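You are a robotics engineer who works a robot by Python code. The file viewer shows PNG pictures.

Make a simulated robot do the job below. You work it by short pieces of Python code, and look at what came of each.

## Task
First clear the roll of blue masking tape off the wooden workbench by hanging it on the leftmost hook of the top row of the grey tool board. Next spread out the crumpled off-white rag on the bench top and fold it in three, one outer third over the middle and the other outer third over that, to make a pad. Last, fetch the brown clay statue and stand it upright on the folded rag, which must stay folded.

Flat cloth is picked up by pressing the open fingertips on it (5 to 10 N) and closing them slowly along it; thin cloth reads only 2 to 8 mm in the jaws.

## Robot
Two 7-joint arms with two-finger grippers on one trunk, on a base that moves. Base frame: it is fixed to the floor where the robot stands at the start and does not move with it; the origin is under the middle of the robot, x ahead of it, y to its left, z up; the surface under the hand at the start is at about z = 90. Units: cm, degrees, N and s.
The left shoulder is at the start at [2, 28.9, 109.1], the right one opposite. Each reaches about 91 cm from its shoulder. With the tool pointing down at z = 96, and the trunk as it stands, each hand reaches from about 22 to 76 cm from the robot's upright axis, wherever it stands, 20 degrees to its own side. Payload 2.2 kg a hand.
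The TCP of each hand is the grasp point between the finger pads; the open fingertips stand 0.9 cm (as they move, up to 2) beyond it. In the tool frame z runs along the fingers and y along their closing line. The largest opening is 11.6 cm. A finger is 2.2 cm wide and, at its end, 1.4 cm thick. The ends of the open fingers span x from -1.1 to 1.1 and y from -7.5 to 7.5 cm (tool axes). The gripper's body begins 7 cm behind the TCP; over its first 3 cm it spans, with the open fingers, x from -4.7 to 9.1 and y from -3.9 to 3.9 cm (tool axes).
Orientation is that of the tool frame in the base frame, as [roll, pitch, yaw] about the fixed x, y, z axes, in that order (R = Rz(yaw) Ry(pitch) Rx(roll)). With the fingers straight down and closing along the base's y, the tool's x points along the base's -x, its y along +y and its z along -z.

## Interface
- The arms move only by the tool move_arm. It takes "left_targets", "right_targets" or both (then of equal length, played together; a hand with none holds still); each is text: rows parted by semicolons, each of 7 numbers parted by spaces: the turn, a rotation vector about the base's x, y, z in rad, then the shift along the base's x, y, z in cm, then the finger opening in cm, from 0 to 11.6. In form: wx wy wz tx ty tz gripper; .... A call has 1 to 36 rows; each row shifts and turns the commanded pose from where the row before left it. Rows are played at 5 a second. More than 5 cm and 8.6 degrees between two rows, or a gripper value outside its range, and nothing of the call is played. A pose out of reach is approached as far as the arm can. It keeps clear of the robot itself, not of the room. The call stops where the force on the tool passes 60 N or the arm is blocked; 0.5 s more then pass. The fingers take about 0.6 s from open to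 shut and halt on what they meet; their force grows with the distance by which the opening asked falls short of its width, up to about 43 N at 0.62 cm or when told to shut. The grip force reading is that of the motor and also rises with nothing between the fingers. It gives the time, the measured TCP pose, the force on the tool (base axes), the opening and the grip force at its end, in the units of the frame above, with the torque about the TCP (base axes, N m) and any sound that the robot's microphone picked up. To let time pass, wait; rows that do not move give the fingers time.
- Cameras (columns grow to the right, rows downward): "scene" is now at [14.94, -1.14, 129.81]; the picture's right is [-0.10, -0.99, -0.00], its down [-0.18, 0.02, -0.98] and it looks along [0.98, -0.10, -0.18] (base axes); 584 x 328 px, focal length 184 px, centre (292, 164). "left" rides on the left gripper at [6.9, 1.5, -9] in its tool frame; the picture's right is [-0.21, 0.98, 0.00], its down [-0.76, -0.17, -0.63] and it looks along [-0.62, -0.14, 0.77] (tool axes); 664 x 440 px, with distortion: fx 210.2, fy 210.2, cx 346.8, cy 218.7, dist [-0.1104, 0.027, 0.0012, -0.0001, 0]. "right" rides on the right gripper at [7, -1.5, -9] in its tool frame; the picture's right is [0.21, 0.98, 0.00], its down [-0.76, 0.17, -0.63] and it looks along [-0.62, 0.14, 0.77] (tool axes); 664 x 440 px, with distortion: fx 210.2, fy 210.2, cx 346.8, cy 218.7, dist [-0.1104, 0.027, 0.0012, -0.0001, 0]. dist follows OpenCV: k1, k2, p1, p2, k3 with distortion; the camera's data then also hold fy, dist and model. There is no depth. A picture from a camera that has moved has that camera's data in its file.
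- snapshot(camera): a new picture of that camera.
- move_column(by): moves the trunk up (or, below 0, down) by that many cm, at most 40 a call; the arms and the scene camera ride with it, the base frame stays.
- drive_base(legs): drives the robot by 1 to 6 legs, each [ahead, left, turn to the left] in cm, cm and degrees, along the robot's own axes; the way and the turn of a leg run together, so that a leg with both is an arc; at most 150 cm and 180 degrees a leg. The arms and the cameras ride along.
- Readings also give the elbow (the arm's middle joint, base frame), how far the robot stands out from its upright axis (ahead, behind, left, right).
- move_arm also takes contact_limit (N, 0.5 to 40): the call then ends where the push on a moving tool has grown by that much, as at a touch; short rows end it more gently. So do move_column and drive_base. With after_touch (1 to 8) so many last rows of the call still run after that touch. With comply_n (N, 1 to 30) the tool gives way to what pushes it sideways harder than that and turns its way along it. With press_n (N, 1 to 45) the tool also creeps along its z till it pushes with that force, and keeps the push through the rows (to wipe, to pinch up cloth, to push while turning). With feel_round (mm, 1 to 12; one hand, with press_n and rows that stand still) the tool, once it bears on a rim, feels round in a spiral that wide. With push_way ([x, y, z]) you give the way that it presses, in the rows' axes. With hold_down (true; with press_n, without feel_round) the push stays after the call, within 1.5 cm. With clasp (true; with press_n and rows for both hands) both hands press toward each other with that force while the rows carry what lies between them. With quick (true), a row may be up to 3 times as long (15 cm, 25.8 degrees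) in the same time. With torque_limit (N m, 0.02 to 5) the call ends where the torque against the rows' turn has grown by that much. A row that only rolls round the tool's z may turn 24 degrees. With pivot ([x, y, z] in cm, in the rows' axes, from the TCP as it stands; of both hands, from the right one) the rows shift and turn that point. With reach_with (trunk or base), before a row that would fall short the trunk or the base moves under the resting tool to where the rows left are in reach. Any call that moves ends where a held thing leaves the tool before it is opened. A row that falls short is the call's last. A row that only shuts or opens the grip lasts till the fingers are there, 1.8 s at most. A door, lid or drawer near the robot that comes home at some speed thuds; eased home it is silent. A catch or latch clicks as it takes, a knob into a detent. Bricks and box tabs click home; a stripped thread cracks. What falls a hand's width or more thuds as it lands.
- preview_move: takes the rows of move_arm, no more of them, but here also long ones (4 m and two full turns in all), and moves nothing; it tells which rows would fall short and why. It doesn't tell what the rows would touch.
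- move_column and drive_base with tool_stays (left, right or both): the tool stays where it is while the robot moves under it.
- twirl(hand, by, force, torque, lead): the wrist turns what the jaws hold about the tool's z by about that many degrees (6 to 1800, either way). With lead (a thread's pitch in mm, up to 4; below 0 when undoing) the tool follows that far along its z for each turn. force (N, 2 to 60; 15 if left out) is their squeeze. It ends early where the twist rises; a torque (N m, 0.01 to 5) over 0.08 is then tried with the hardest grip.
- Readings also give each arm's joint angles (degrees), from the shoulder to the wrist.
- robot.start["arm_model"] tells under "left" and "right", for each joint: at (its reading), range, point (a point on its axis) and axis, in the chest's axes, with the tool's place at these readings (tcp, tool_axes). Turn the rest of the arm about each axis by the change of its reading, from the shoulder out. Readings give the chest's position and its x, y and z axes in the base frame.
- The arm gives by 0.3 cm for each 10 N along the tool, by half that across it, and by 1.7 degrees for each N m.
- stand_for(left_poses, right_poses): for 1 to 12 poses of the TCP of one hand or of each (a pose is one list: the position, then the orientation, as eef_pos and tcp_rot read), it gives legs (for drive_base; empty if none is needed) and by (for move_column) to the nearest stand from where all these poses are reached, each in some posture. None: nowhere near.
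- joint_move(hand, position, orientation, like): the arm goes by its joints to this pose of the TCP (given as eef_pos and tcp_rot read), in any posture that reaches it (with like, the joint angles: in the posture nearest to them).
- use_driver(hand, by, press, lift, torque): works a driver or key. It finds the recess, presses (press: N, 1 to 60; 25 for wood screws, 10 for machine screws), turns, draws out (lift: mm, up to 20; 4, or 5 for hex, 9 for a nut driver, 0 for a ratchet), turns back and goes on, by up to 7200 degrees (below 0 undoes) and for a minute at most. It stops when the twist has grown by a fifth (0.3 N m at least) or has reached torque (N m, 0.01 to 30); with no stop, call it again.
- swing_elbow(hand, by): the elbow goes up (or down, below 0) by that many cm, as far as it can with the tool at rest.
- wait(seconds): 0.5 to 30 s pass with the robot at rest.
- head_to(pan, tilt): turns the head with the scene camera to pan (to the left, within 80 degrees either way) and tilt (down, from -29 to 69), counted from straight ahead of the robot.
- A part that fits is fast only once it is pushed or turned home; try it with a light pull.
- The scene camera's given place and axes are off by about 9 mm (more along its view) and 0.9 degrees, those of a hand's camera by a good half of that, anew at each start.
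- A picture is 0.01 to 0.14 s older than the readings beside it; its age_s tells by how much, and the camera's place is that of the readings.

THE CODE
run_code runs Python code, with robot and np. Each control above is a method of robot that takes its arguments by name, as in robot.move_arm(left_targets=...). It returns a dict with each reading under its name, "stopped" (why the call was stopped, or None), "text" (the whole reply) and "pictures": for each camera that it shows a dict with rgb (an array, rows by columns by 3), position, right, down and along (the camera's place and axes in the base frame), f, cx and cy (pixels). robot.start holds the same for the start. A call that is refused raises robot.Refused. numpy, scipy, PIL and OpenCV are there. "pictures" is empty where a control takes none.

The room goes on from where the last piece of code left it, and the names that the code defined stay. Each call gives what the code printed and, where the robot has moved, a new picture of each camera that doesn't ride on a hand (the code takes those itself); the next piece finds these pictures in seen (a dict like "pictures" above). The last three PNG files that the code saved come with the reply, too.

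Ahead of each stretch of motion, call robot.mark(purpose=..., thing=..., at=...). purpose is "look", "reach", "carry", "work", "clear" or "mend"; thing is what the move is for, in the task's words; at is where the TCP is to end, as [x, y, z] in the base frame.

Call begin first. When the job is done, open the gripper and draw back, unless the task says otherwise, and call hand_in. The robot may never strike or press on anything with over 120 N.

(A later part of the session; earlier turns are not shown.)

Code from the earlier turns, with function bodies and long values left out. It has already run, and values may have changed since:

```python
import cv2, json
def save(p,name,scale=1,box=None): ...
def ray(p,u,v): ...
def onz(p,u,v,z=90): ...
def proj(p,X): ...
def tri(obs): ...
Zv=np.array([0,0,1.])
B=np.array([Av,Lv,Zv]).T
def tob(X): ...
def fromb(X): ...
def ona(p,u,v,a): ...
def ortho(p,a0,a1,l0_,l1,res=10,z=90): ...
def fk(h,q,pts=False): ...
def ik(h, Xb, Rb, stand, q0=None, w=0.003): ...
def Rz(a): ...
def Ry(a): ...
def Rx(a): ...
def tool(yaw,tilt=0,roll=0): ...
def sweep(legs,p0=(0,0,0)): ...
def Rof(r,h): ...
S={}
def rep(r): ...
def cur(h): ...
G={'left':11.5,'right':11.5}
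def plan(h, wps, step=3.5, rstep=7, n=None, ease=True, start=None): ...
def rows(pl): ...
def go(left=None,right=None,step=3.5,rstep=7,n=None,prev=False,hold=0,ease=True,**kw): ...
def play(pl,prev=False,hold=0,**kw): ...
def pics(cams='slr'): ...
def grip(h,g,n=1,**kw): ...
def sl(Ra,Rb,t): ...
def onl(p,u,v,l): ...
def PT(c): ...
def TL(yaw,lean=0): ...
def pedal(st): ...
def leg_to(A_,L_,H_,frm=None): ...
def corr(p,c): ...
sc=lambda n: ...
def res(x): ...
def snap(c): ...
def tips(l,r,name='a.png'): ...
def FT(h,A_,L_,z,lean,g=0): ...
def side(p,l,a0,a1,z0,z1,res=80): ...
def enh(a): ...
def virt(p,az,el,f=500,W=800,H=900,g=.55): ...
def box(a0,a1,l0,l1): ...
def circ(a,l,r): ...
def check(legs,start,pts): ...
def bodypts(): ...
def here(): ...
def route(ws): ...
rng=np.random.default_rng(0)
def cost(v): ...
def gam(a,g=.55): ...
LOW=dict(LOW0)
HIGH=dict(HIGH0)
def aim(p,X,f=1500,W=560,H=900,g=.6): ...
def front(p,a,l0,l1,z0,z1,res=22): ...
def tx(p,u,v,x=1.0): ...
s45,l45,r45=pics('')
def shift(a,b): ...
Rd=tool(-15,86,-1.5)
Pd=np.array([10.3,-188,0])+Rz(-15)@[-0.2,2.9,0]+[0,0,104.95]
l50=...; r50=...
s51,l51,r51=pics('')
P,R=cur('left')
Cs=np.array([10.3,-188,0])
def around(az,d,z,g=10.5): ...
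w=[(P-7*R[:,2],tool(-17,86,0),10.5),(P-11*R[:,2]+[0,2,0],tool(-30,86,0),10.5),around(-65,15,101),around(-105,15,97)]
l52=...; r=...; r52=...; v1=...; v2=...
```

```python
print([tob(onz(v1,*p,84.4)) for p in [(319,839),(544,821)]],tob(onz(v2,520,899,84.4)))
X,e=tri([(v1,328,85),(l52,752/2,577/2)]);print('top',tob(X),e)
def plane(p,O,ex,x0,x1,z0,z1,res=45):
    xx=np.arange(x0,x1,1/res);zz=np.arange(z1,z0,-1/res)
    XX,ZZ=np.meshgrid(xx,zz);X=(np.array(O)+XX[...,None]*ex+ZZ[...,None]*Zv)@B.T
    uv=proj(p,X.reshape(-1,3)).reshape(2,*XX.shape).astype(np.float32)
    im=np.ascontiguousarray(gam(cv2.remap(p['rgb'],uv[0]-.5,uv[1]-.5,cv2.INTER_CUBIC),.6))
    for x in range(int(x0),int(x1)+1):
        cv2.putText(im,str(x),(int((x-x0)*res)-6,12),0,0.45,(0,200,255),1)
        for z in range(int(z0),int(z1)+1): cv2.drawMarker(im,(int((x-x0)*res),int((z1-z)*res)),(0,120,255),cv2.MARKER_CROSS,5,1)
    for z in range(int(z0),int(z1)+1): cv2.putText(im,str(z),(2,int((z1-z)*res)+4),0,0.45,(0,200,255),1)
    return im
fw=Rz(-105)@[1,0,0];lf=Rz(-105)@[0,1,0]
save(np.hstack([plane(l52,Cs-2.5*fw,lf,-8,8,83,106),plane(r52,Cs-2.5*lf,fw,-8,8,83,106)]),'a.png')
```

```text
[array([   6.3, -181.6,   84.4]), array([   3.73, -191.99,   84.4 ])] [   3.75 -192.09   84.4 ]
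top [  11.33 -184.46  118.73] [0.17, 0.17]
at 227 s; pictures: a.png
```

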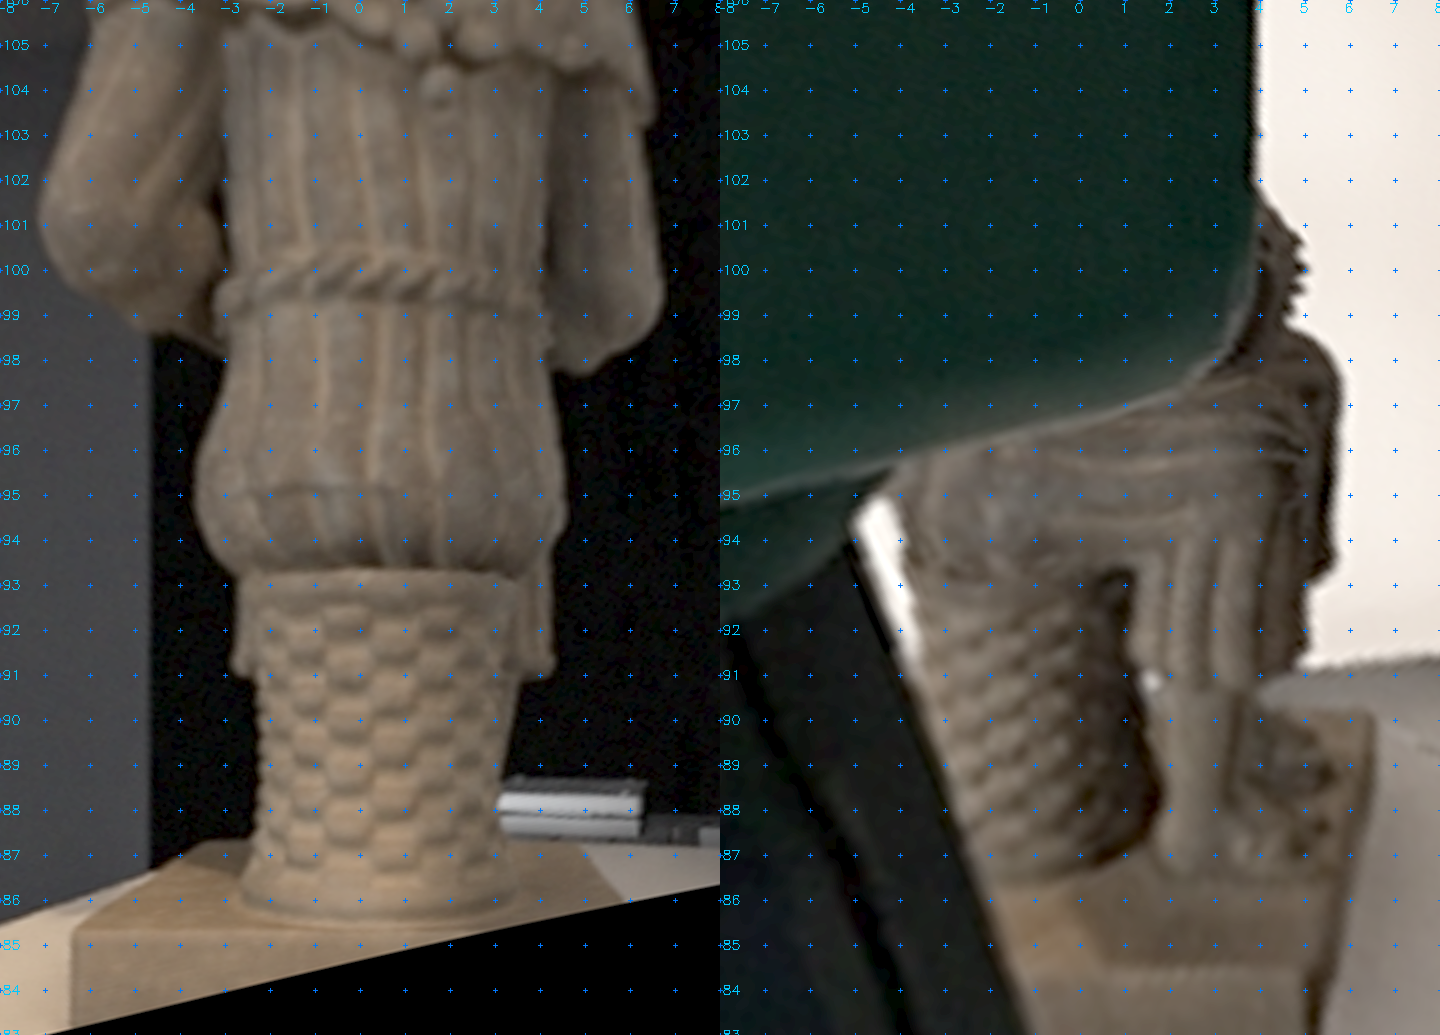

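```python
Rb2=tool(-105,82,0);Pb2=Cs-1.3*fw+0.45*lf+[0,0,94.6]
robot.mark(purpose='reach',thing='brown clay statue',at=list(fromb(Pb2)))
r=go(left=[(Pb2-8*fw+[0,0,.6],Rb2,11.5),(Pb2,Rb2,11.5)],step=1.8)
s53,l53,r53=pics('');save(gam(l53['rgb'],.7),'l.png',2)
save(np.hstack([aim(p,[10,-185,97],2000,800,900)['rgb'] for p in (s53,r53)]),'a.png')
```

```text
t 228.9 stopped: None
left b [  11.08 -186.73   94.72] z [-0.26 -0.96 -0.14] y [ 0.97 -0.26 -0.  ] F [-0.36 -0.36 -0.2 ] w 11.36 gf 0.0 q [95.6, 7.4, 1.7, 53.2, -87.8, 73.9, 42.4] el [  -5.68 -154.3   120.95]
right b [ -29.74 -183.67  101.55] z [-0.01  0.01 -1.  ] y [-0.42  0.91  0.01] F [-0.14  0.03  0.7 ] w 4.44 gf 0.1 q [121.0, 13.6, 63.7, 119.1, -69.2, -61.2, 33.2] el [ -48.32 -207.6   137.5 ]
robot [ -56.01 -159.79] -35.1 chest [ -55.61 -160.16  120.23] [-34.7, 14.3]
  > left joints allow a turn about the tool's z of: [210.0, -120.0]
at 229 s; pictures: scene, l.png, a.png
```

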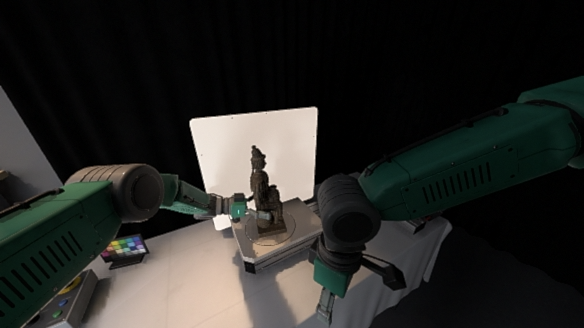

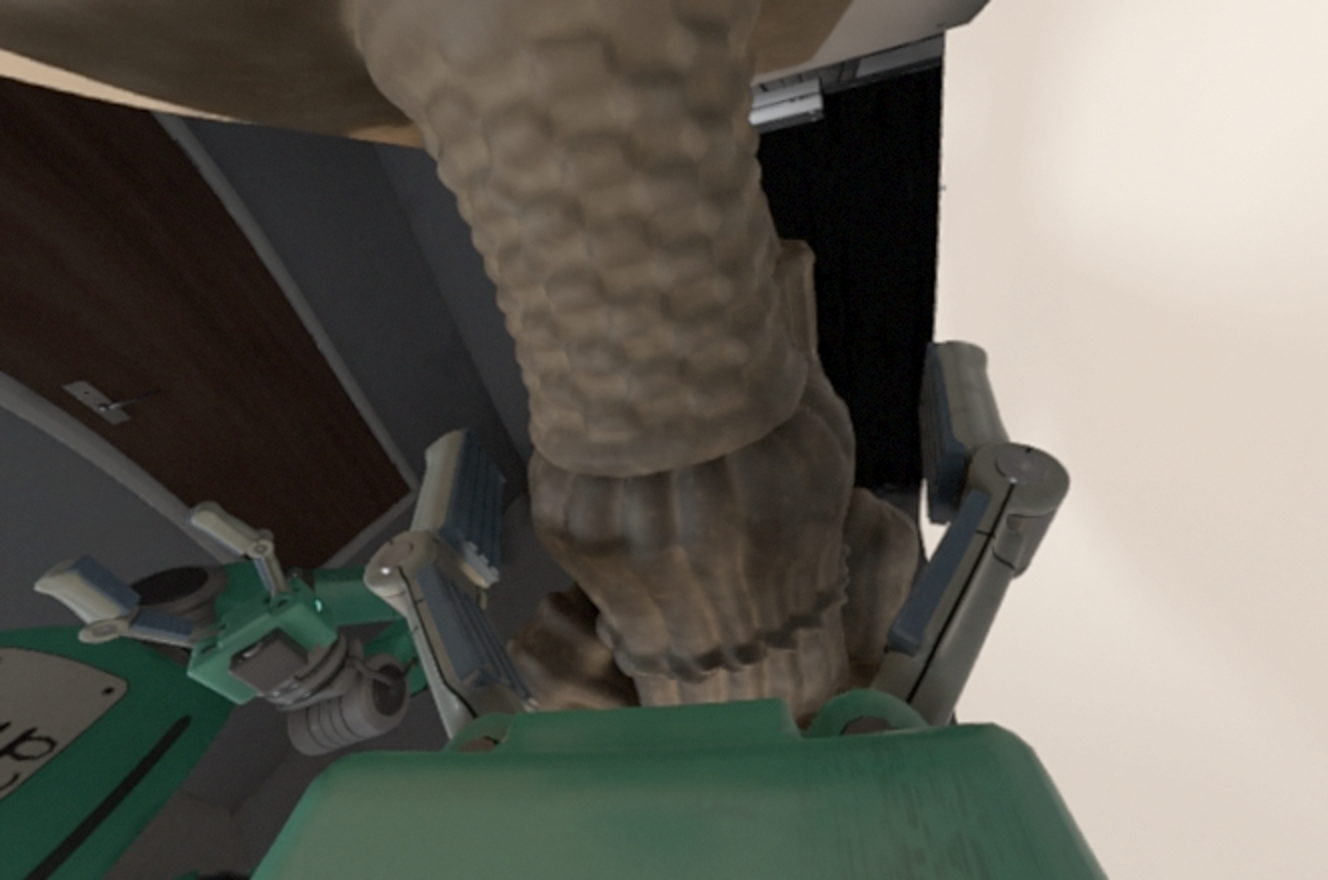

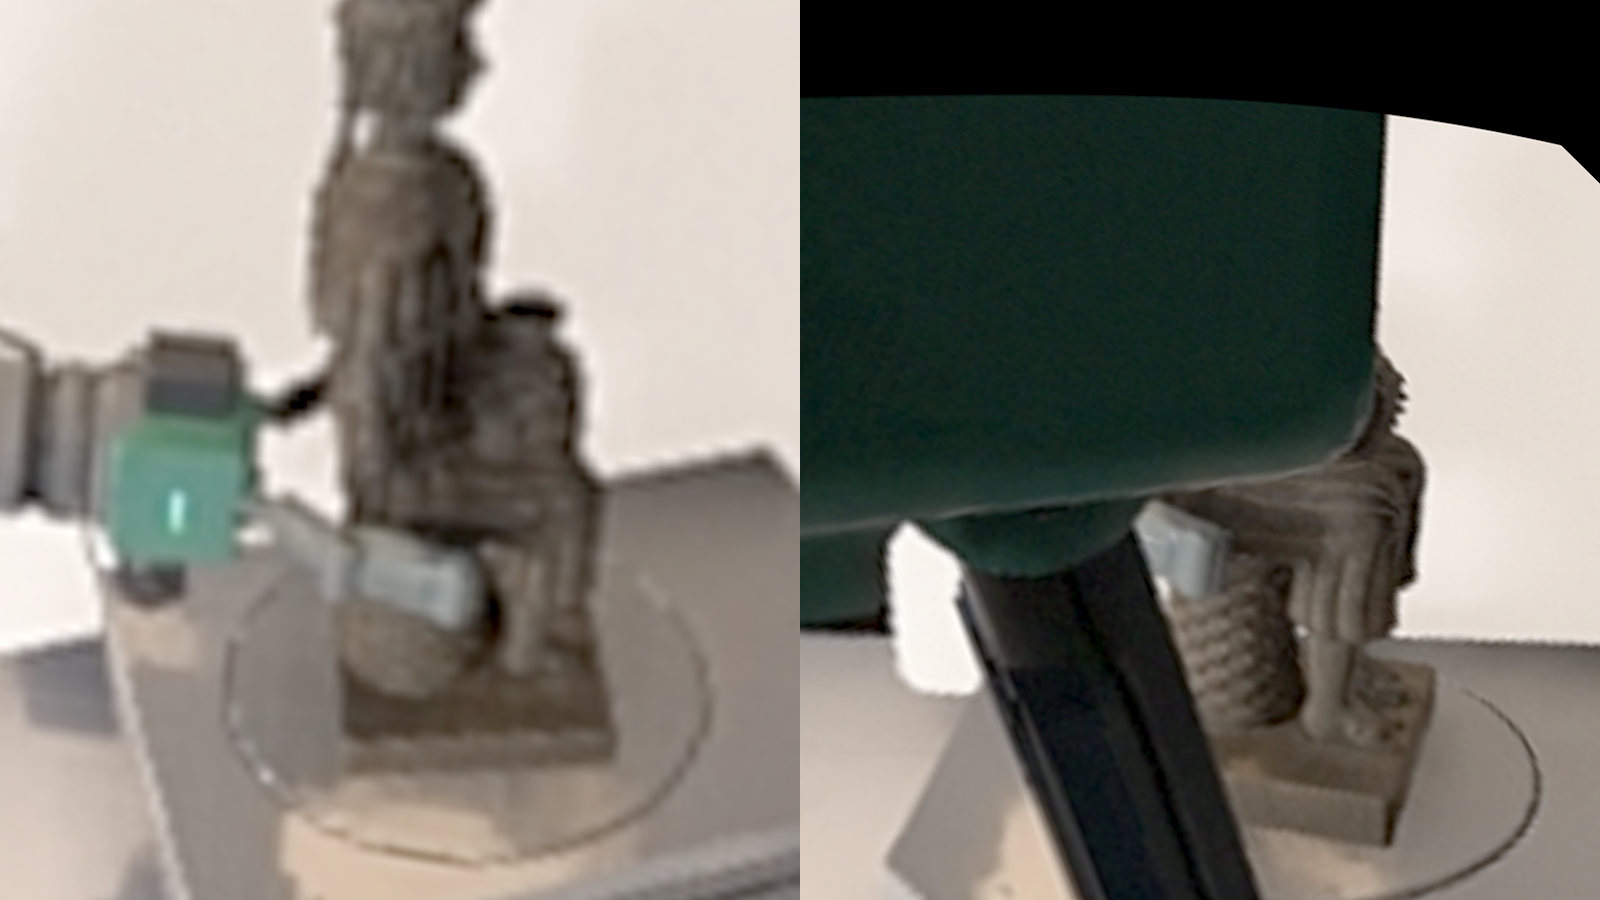

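```python
d=fromb(0.4*fw-0.2*lf)
r=robot.move_arm(left_targets='0 0 0 %.3f %.3f -0.1 11; 0 0 0 0 0 0 9.2; 0 0 0 0 0 0 7.8; 0 0 0 0 0 0 0'%(d[0],d[1]));G['left']=0;rep(r)
s54,l54,r54=pics('')
Pgs,Rgs=cur('left')
if 6<S['left_grip_width']<9.5 and np.linalg.norm(S['left_ft_force'])<15:
    robot.mark(purpose='carry',thing='brown clay statue',at=list(fromb([70,39.3,101])))
    r=go(left=[(Pgs+[0,0,2.5],Rb2,0)],n=5,hold=2);print(cur('left')[1].T@tob(r['left_ft_torque']))
s55,l55,r55=pics('')
def shift(a,b,pts=((260,60),(320,90),(290,200),(350,215),(300,260),(350,328))):
    A_=cv2.cvtColor(a['rgb'],cv2.COLOR_RGB2GRAY).astype(np.float32);B_=cv2.cvtColor(b['rgb'],cv2.COLOR_RGB2GRAY).astype(np.float32);o=[]
    hp=lambda x:cv2.GaussianBlur(x,(0,0),1)-cv2.GaussianBlur(x,(0,0),5)
    A_,B_=hp(A_),hp(B_)
    for u,v in pts:
        m=cv2.matchTemplate(B_[v-35:v+35,u-35:u+35],A_[v-22:v+22,u-22:u+22],cv2.TM_CCOEFF_NORMED);_,s,_,p=cv2.minMaxLoc(m);o.append((p[0]-13,p[1]-13,round(s,2)))
    return o
print(shift(l54,l55))
save(gam(np.hstack([l54['rgb'],l55['rgb']]),.7),'l.png',1.3);save(np.hstack([aim(p,[10,-186,103],1800,560,1000)['rgb'] for p in (s53,s54,s55)]),'a.png')
```

```text
t 230.6 stopped: None
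left b [  10.81 -187.16   94.58] z [-0.26 -0.95 -0.14] y [ 0.96 -0.26 -0.  ] F [0.75 0.5  1.3 ] w 8.08 gf 41.7 q [95.6, 7.1, 1.7, 53.3, -87.5, 73.5, 42.4] el [  -5.69 -154.63  120.83]
right b [ -29.73 -183.67  101.55] z [-0.01  0.01 -1.  ] y [-0.42  0.91  0.01] F [-0.08  0.31 -0.4 ] w 4.44 gf 0.0 q [121.0, 13.6, 63.7, 119.1, -69.2, -61.2, 33.3] el [ -48.32 -207.6   137.5 ]
robot [ -56.01 -159.79] -35.1 chest [ -55.59 -160.17  120.23] [-34.7, 14.3]
  > left_mean force: [1.07, -1.19, 0.33]
  > right_mean force: [-0.16, -0.04, 0.0]
  > left joints allow a turn about the tool's z of: [210.0, -120.0]
t 233.1 stopped: None
left b [  10.76 -187.07   97.13] z [-0.25 -0.96 -0.14] y [ 0.97 -0.26 -0.  ] F [ -0.91   0.47 -18.5 ] w 8.08 gf 42.2 q [100.4, 8.0, 2.8, 59.1, -88.3, 72.3, 41.0] el [  -5.73 -153.88  123.8 ]
right b [ -29.69 -183.75  101.48] z [-0.01  0.01 -1.  ] y [-0.42  0.91  0.01] F [ 0.25  0.53 -0.3 ] w 4.44 gf 0.1 q [121.2, 13.7, 63.8, 119.4, -69.2, -61.2, 33.5] el [ -48.44 -207.52  137.96]
robot [ -56.01 -159.79] -35.1 chest [ -55.28 -160.21  120.17] [-34.7, 14.3]
  > left_mean force: [0.04, -0.1, -18.7]
  > right_mean force: [0.05, -0.12, 0.13]
  > left joints allow a turn about the tool's z of: [210.0, -130.0]
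[-0.03  0.02 -0.01]
[(0, 0, 0.98), (0, 0, 0.98), (0, 0, 0.99), (0, 0, 0.98), (0, 0, 0.99), (0, 0, 1.0)]
at 233 s; pictures: scene, l.png, a.png
```

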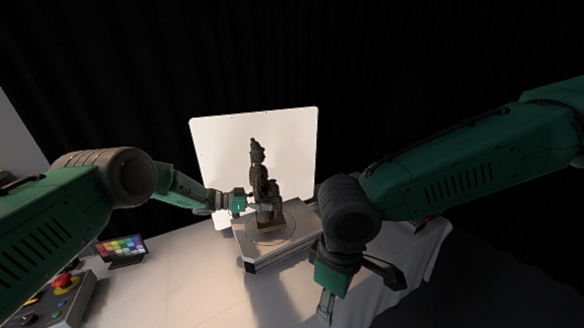

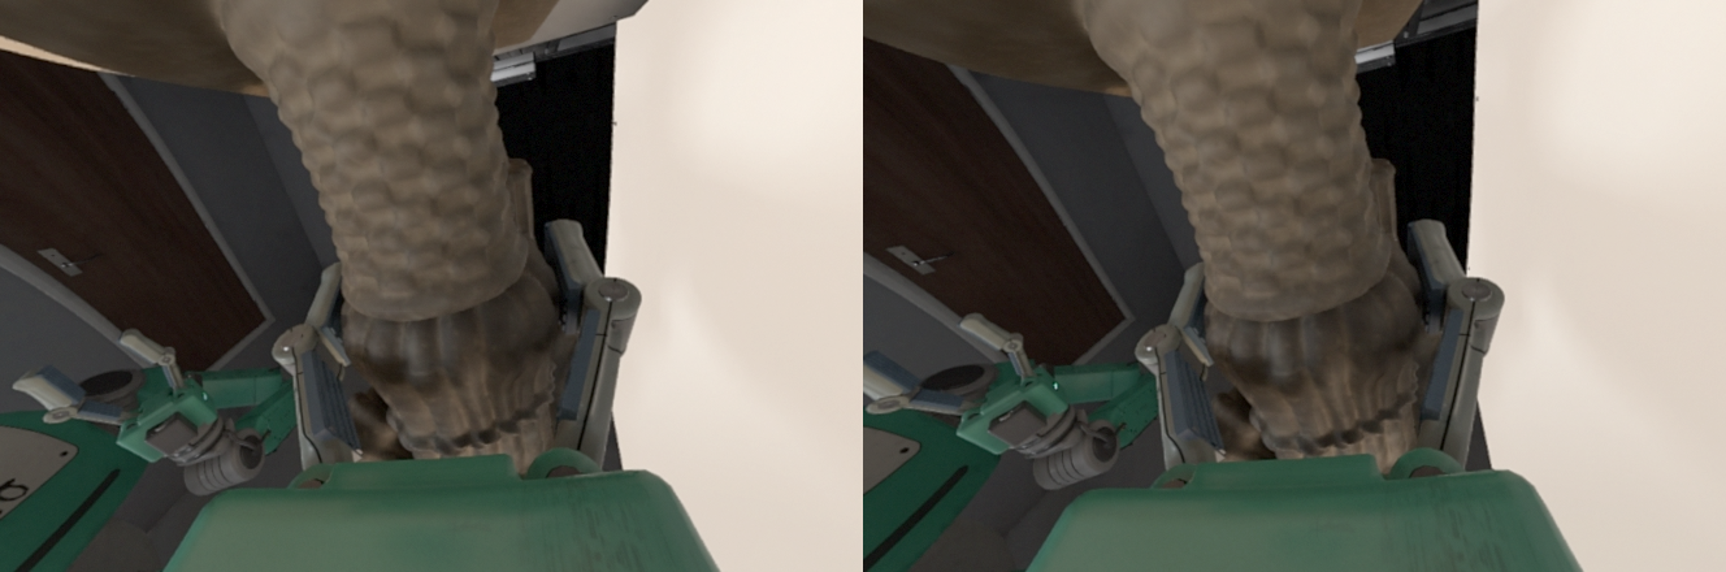

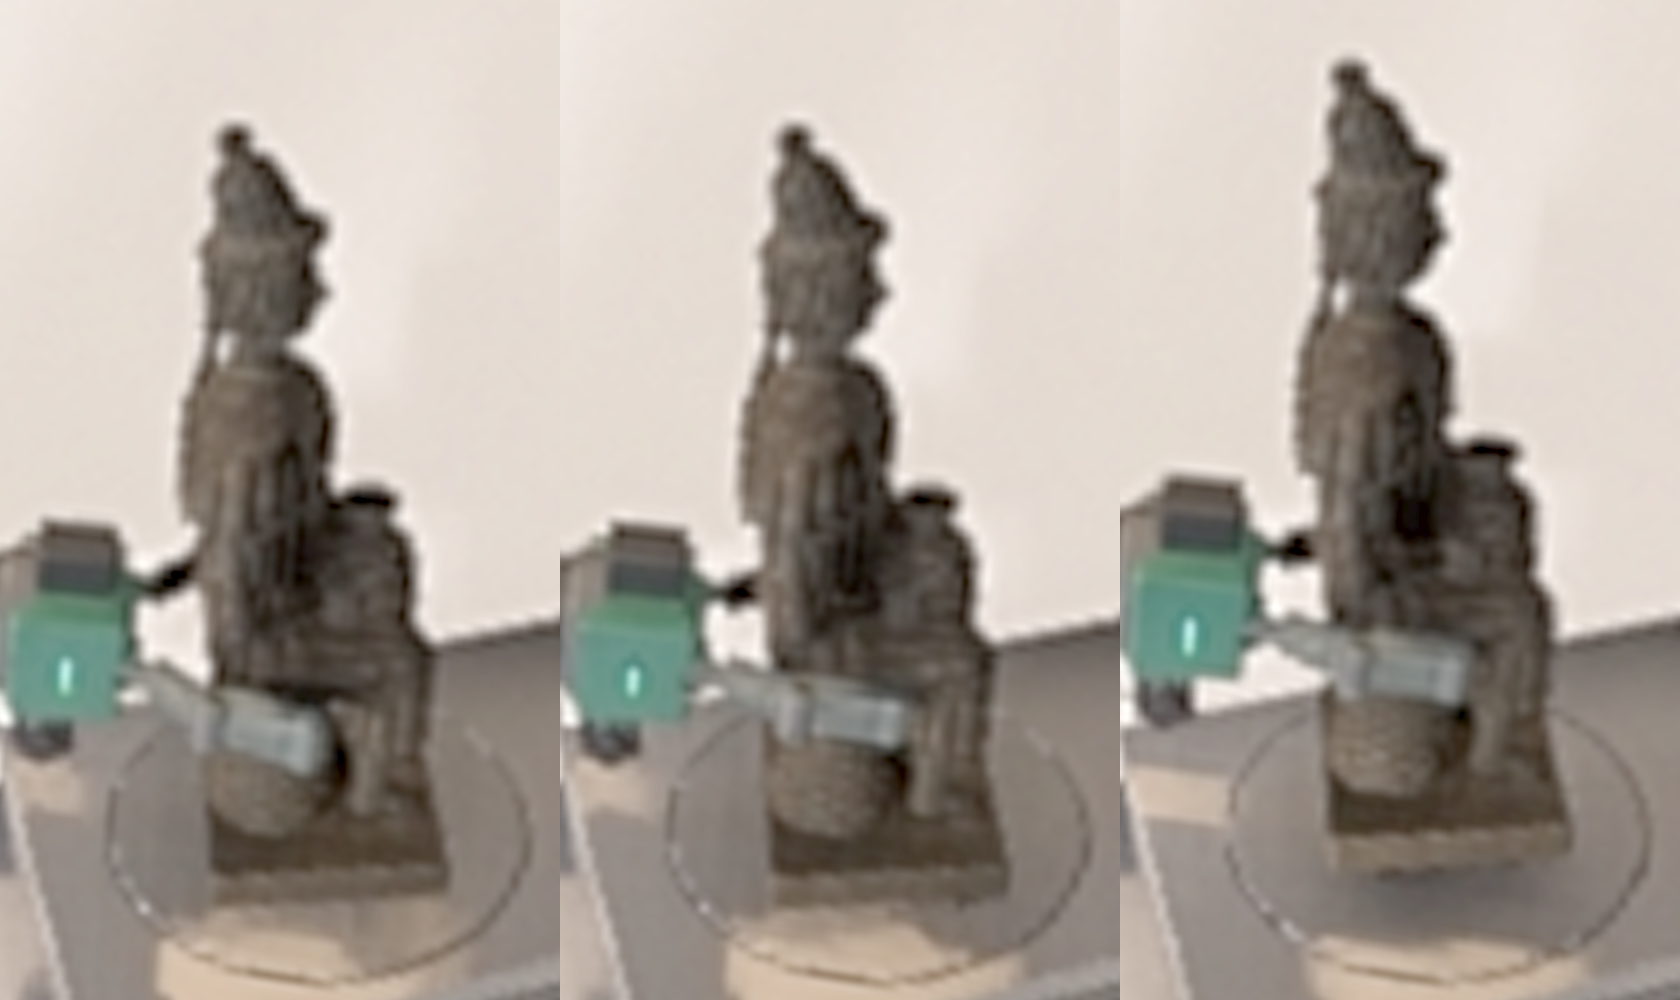

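```python
h=here();Pc=np.r_[h[:2],0]+Rz(h[2])@[56,10,106];Rc=tool(h[2]-30,82,0)
w=[([7,-186.5,102],sl(Rb2,Rc,.25),0),(Pc,Rc,0)]
r=go(left=w,step=1.6,rstep=3,prev=True)
if 'every row' in r['text']:
    r=go(left=w,step=1.6,rstep=3)
s56,l56,r56=pics('');print(shift(l54,l56))
bp=bodypts();h0=here();print(bp,S['stands out'])
```

```text
every row is in reach
t 237.3 stopped: None
left b [  -4.44 -183.99  106.06] z [ 0.41 -0.9  -0.14] y [0.91 0.41 0.  ] F [ -0.47   0.17 -19.2 ] w 8.08 gf 42.5 q [129.6, 2.1, 16.7, 124.1, -19.4, 70.7, -11.4] el [ -13.17 -154.13  141.44]
right b [ -29.73 -183.74  101.34] z [-0.01  0.01 -1.  ] y [-0.42  0.91  0.01] F [-0.22 -0.03 -0.6 ] w 4.44 gf 0.1 q [121.0, 13.6, 63.7, 119.2, -69.3, -61.2, 33.3] el [ -48.44 -207.56  137.67]
robot [ -56.01 -159.79] -35.1 chest [ -55.56 -160.3   120.26] [-34.7, 14.3]
  > left joints allow a turn about the tool's z of: [50.0, -320.0]
[(0, 1, 0.57), (-3, 0, 0.6), (-1, 0, 0.73), (0, 0, 0.78), (0, 0, 0.52), (-1, 0, 0.69)]
[array([ 2., 29.,  8.]), array([  2., -29.,   8.]), array([31.79, 29.27,  8.  ]), array([56.1 ,  9.85, 10.  ]), array([ 33.65, -34.73,   8.  ]), array([35.27, -4.48, 10.  ])] [60.5, 30.9, 35.9, 42.1]
at 237 s; pictures: scene
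```

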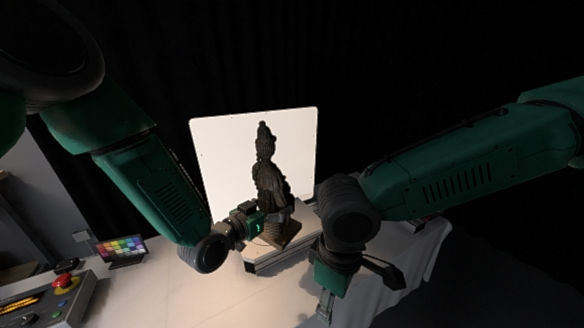

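```python
import inspect
print(here()); print(LOW.keys(), HIGH.keys())
print(S['text'] if 'text' in S else S)
```

```text
[np.float64(-56.009724017374815), np.float64(-159.79338914829208), -35.1]
dict_keys(['bin', 'lamp', 'shelf', 'bench', 'table', 'wall']) dict_keys(['lamp', 'shelf', 'cab', 'lwall', 'wall'])
time_s: 237.3
left_eef_pos: [-105.52, -150.79, 106.06]
left_tcp_rot: [179.4, 81.7, 80.3]
left_ft_force: [-0.3, 0.4, -19.2]
left_ft_torque: [-0.02, -0.02, 0.01]
left_grip_width: 8.08
left_grip_force: 42.5
left_joint angles: [129.6, 2.1, 16.7, 124.1, -19.4, 70.7, -11.4]
left_elbow: [-96.26, -121.09, 141.44]
right_eef_pos: [-126.44, -136.59, 101.34]
right_tcp_rot: [179.4, -0.4, 171.1]
right_ft_force: [-0.2, 0.1, -0.6]
right_ft_torque: [0.0, 0.01, -0.02]
right_grip_width: 4.44
right_grip_force: 0.1
right_joint angles: [121.0, 13.6, 63.7, 119.2, -69.3, -61.2, 33.3]
right_elbow: [-155.21, -146.07, 137.67]
left joints allow a turn about the tool's z of: [50.0, -320.0]
trunk travel left (down, up): [-34.7, 14.3]
robot x, y, heading: [-135.08, -102.1, -68.7]
stands out: [60.5, 30.9, 35.9, 42.1]
chest position: [-134.98, -102.77, 120.26]
chest axes: [[0.3654, -0.9308, -0.0063], [0.9308, 0.3654, -0.0008], [0.003, -0.0056, 1.0]]
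head pan, tilt: [4.9, 25.0]
at 237 s; pictures: none, as the robot has not moved
```

```python
import cv2
from PIL import Image
def drawmap(legs=None,name='map.png',pts=None):
    sc=3
    W=int(400*sc);H=int(360*sc)
    im=np.full((H,W,3),255,np.uint8)
    f=lambda p:(int((100-p[1])*sc),int((120-p[0])*sc))
    for k,P in LOW.items():
        for p in P: cv2.circle(im,f(p),2,(0,0,0),-1)
    for k,P in HIGH.items():
        for p in P: cv2.circle(im,f(p),1,(255,0,0),-1)
    x=np.array(here()[:2],float);h=here()[2]
    def rob(x,h,c):
        Rm=Rz(h)[:2,:2]
        cs=[x+Rm@np.array(q) for q in ((28.2,23.5),(28.2,-23.5),(-30.8,-23.5),(-30.8,23.5))]
        cv2.polylines(im,[np.array([f(c_) for c_ in cs])],True,c,1)
        for p in (pts or bp): cv2.circle(im,f(x+Rm@p[:2]),int(p[2]*sc),(0,160,0),1)
    rob(x,h,(0,0,255))
    for a,l,t in legs or []:
        for i in range(40):
            x=x+Rz(h+t/80)[:2,:2]@[a/40,l/40];h+=t/40
            if i%10==9: rob(x,h,(0,0,255) if i==39 else (170,170,255))
    Image.fromarray(im).save(name)
drawmap()
s,l,r=pics('sr')
print(bp)
```

```text
[array([ 2., 29.,  8.]), array([  2., -29.,   8.]), array([31.79, 29.27,  8.  ]), array([56.1 ,  9.85, 10.  ]), array([ 33.65, -34.73,   8.  ]), array([35.27, -4.48, 10.  ])]
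at 237 s; pictures: map.png, s.png, r.png
```

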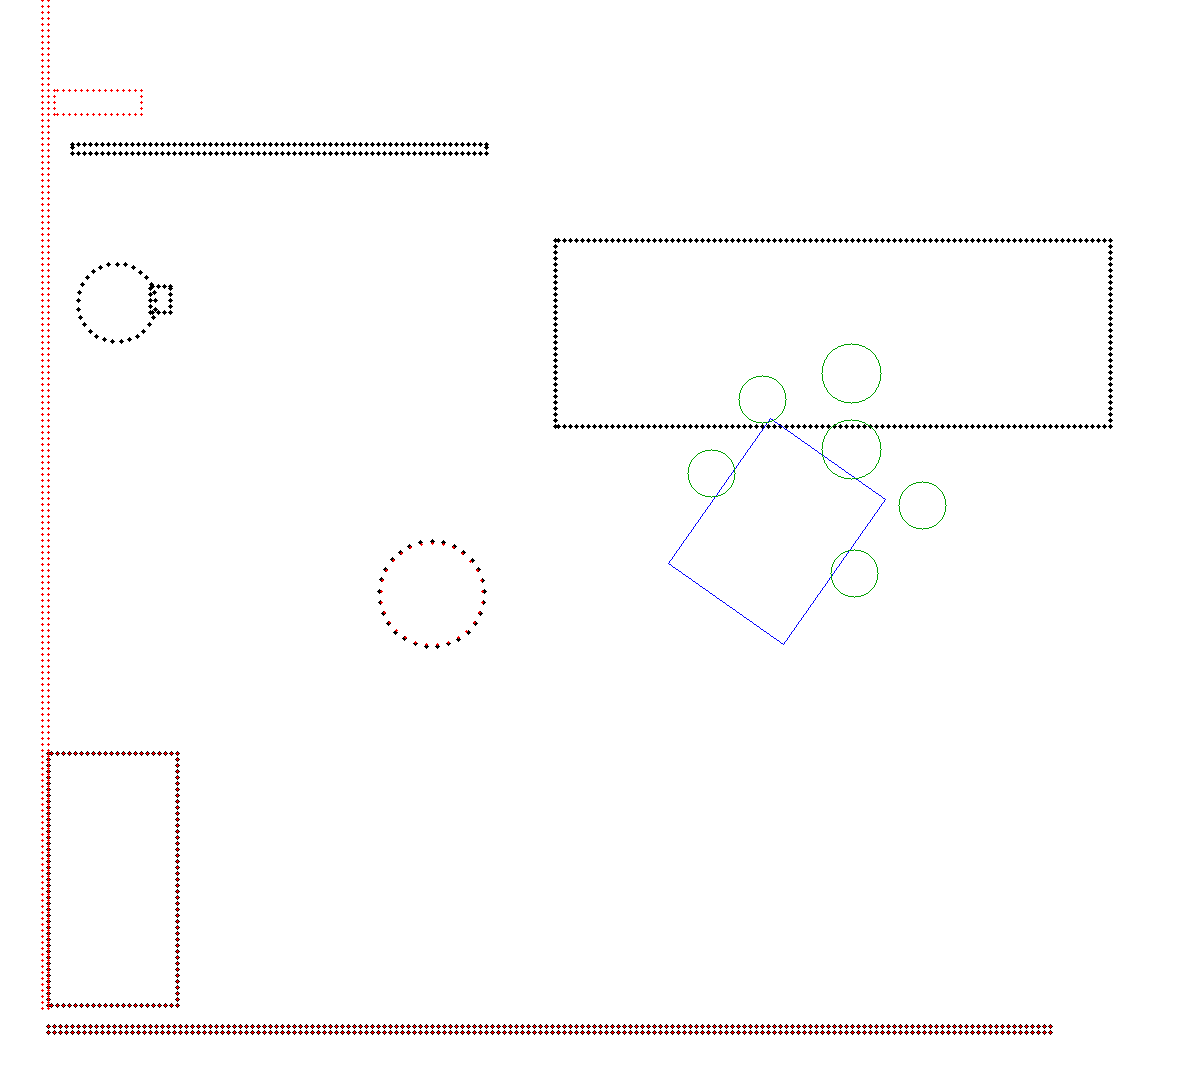

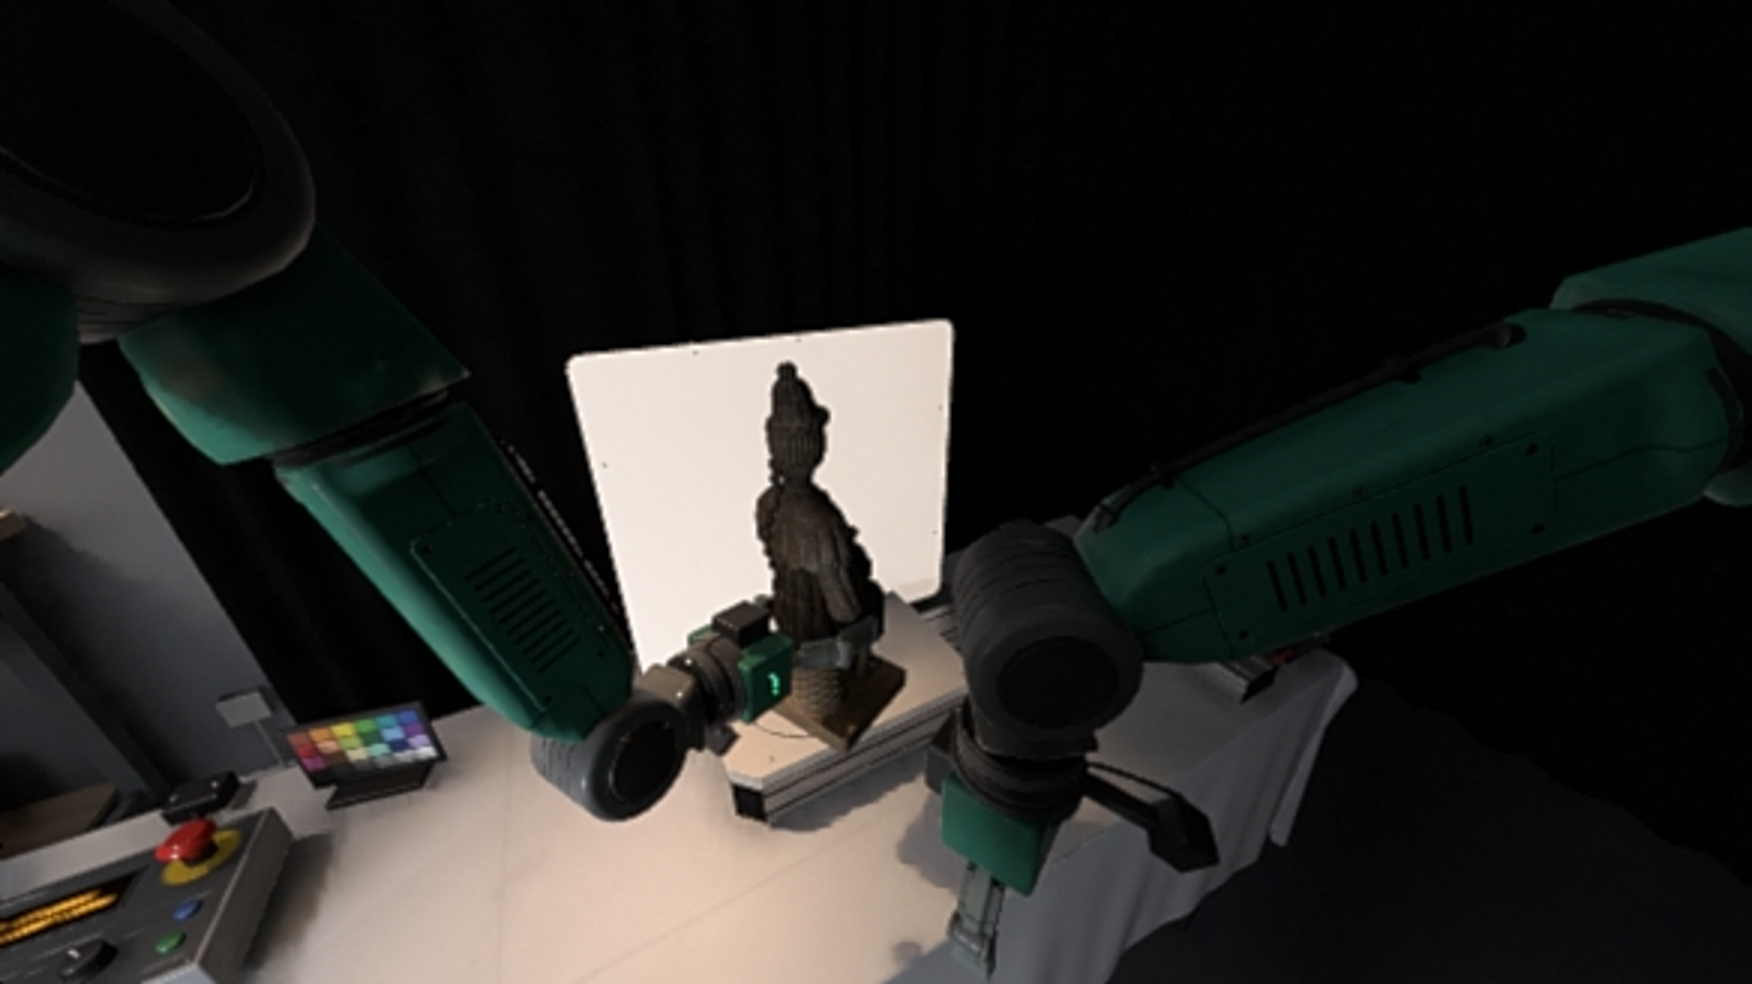

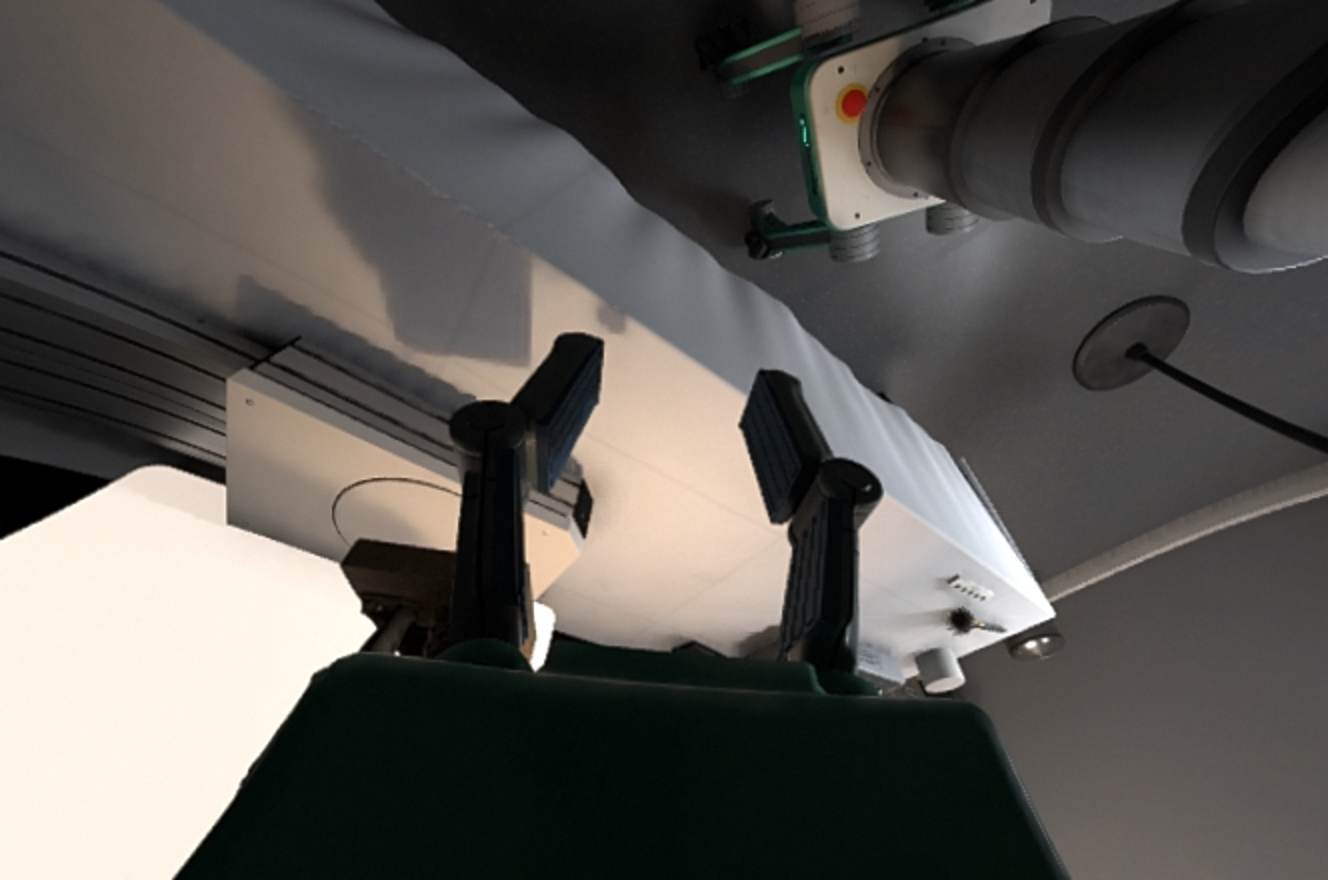

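```python
h0=here()
def check2(ws):
    legs=route(ws)
    # first 25 cm are the back-off from the table
    m,x,h=check(legs,h0,bp)
    return legs,m
def cost(ws):
    legs,m=check2(ws)
    c=sum(np.hypot(a,l)+0.35*abs(t) for a,l,t in legs)
    for k,v in m.items():
        if k in('Ltable','Lbench'): continue
        need=13 if k!='Hcab' else 8
        c+=12*max(0,need-v)
    c+=sum(20*max(0,np.hypot(a,l)-148) for a,l,t in legs)
    return c
ws=np.array([(-100,-140,5),(-143,-45,62),(-95,6,25),(-14,2,30)],float)
import time
t0=time.time()
best=cost(ws);print(best,check2(ws))
while time.time()-t0<40:
    w2=ws.copy();i=rng.integers(0,3);w2[i]+=rng.normal(size=3)*rng.choice([1,3,7])
    if rng.random()<.4: j=rng.integers(0,3);w2[j]+=rng.normal(size=3)*2
    if w2[0,0]>-98 or w2[0,2]>8: continue
    c=cost(w2)
    if c<best: best,ws=c,w2
print(best,ws.round(1),check2(ws))
drawmap(route(ws))
```

```text
827.0109158983084 ([[-48.61, 7.85, 40.1], [17.28, 107.32, 57.0], [71.15, 4.02, -37.0], [70.02, -40.96, 5.0]], {'Lbin': 18.3, 'Llamp': 0.0, 'Lshelf': 23.4, 'Lbench': 46.8, 'Ltable': 0.0, 'Lwall': 43.8, 'Hlamp': -9.2, 'Hshelf': 9.2, 'Hcab': 44.3, 'Hlwall': 30.0, 'Hwall': 46.3})
632.9233398133805 [[ -99.5 -125.6   -1.1]
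 [ -93.3  -69.6   24. ]
 [ -80.1  -43.3   28.2]
 [ -14.     2.    30. ]] ([[-52.73, 19.24, 33.99], [17.33, 54.14, 25.1], [23.44, 17.84, 4.23], [79.76, 7.39, 1.79]], {'Lbin': 18.3, 'Llamp': 0.0, 'Lshelf': 72.3, 'Lbench': 46.9, 'Ltable': 0.0, 'Lwall': 91.0, 'Hlamp': -6.3, 'Hshelf': 61.6, 'Hcab': 44.3, 'Hlwall': 32.7, 'Hwall': 99.0})
at 237 s; pictures: map.png
```

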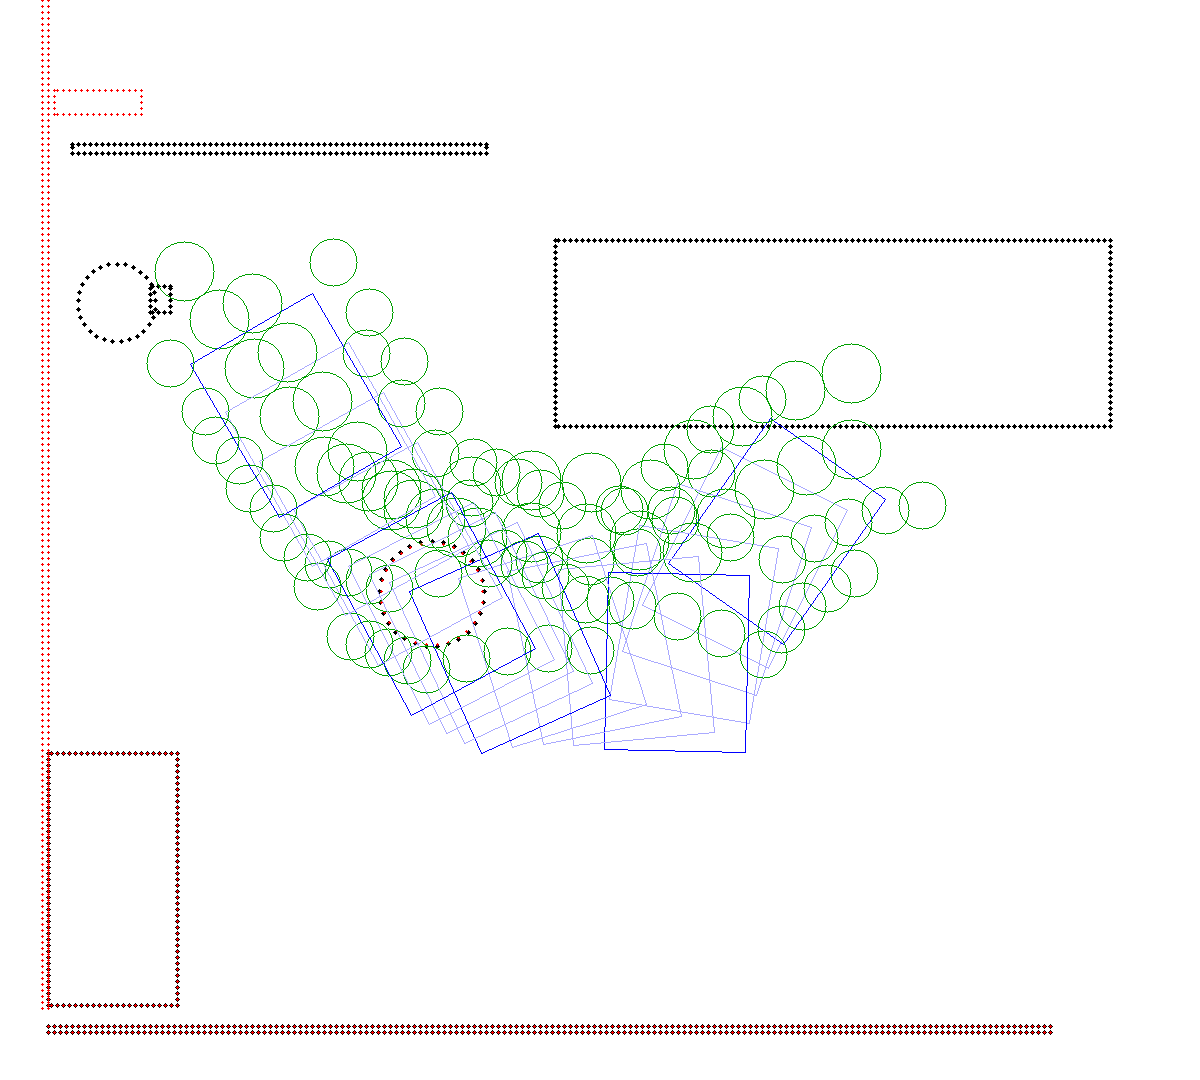

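```python
def cost(ws):
    legs,m=check2(ws)
    c=sum(np.hypot(a,l)+0.35*abs(t) for a,l,t in legs)
    for k,v in m.items():
        if k in('Ltable','Lbench'): continue
        need={'Hcab':8,'Hlamp':9}.get(k,13)
        c+=4*max(0,need-v)**2
    c+=sum(20*max(0,np.hypot(a,l)-148) for a,l,t in legs)
    return c
ws=np.array([(-112,-135,10),(-150,-32,45),(-92,12,32),(-62,21,25),(-14,4,30)],float)
t0=time.time()
best=cost(ws);print(best,check2(ws))
while time.time()-t0<50:
    w2=ws.copy();i=rng.integers(0,4);w2[i]+=rng.normal(size=3)*rng.choice([.5,1,3,6])
    if rng.random()<.4: j=rng.integers(0,4);w2[j]+=rng.normal(size=3)*1.5
    if w2[0,0]>-105 or w2[0,2]>20 or w2[0,1]>-115: continue
    c=cost(w2)
    if c<best: best,ws=c,w2
print(best,ws.round(1),check2(ws))
drawmap(route(ws))
```

```text
1942.4187626753264 ([[-61.62, 12.35, 45.1], [14.07, 110.62, 35.0], [72.94, -1.67, -13.0], [30.68, -6.41, -7.0], [34.74, -37.25, 5.0]], {'Lbin': 17.3, 'Llamp': 6.5, 'Lshelf': 20.1, 'Lbench': 46.8, 'Ltable': 0.0, 'Lwall': 33.6, 'Hlamp': -8.4, 'Hshelf': 6.0, 'Hcab': 43.8, 'Hlwall': 15.0, 'Hwall': 44.9})
1540.7147968254326 [[-114.  -130.3    7.5]
 [-153.1  -36.2   37.3]
 [ -81.2   17.1   33.8]
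 [ -53.    21.9   28.4]
 [ -14.     4.    30. ]] ([[-64.89, 15.17, 42.56], [-0.29, 102.96, 29.82], [89.47, 1.61, -3.47], [26.64, -10.42, -5.45], [25.34, -34.69, 1.63]], {'Lbin': 17.3, 'Llamp': 10.4, 'Lshelf': 24.1, 'Lbench': 46.8, 'Ltable': 0.0, 'Lwall': 30.2, 'Hlamp': -7.9, 'Hshelf': 11.3, 'Hcab': 43.8, 'Hlwall': 13.2, 'Hwall': 45.0})
at 237 s; pictures: map.png
```

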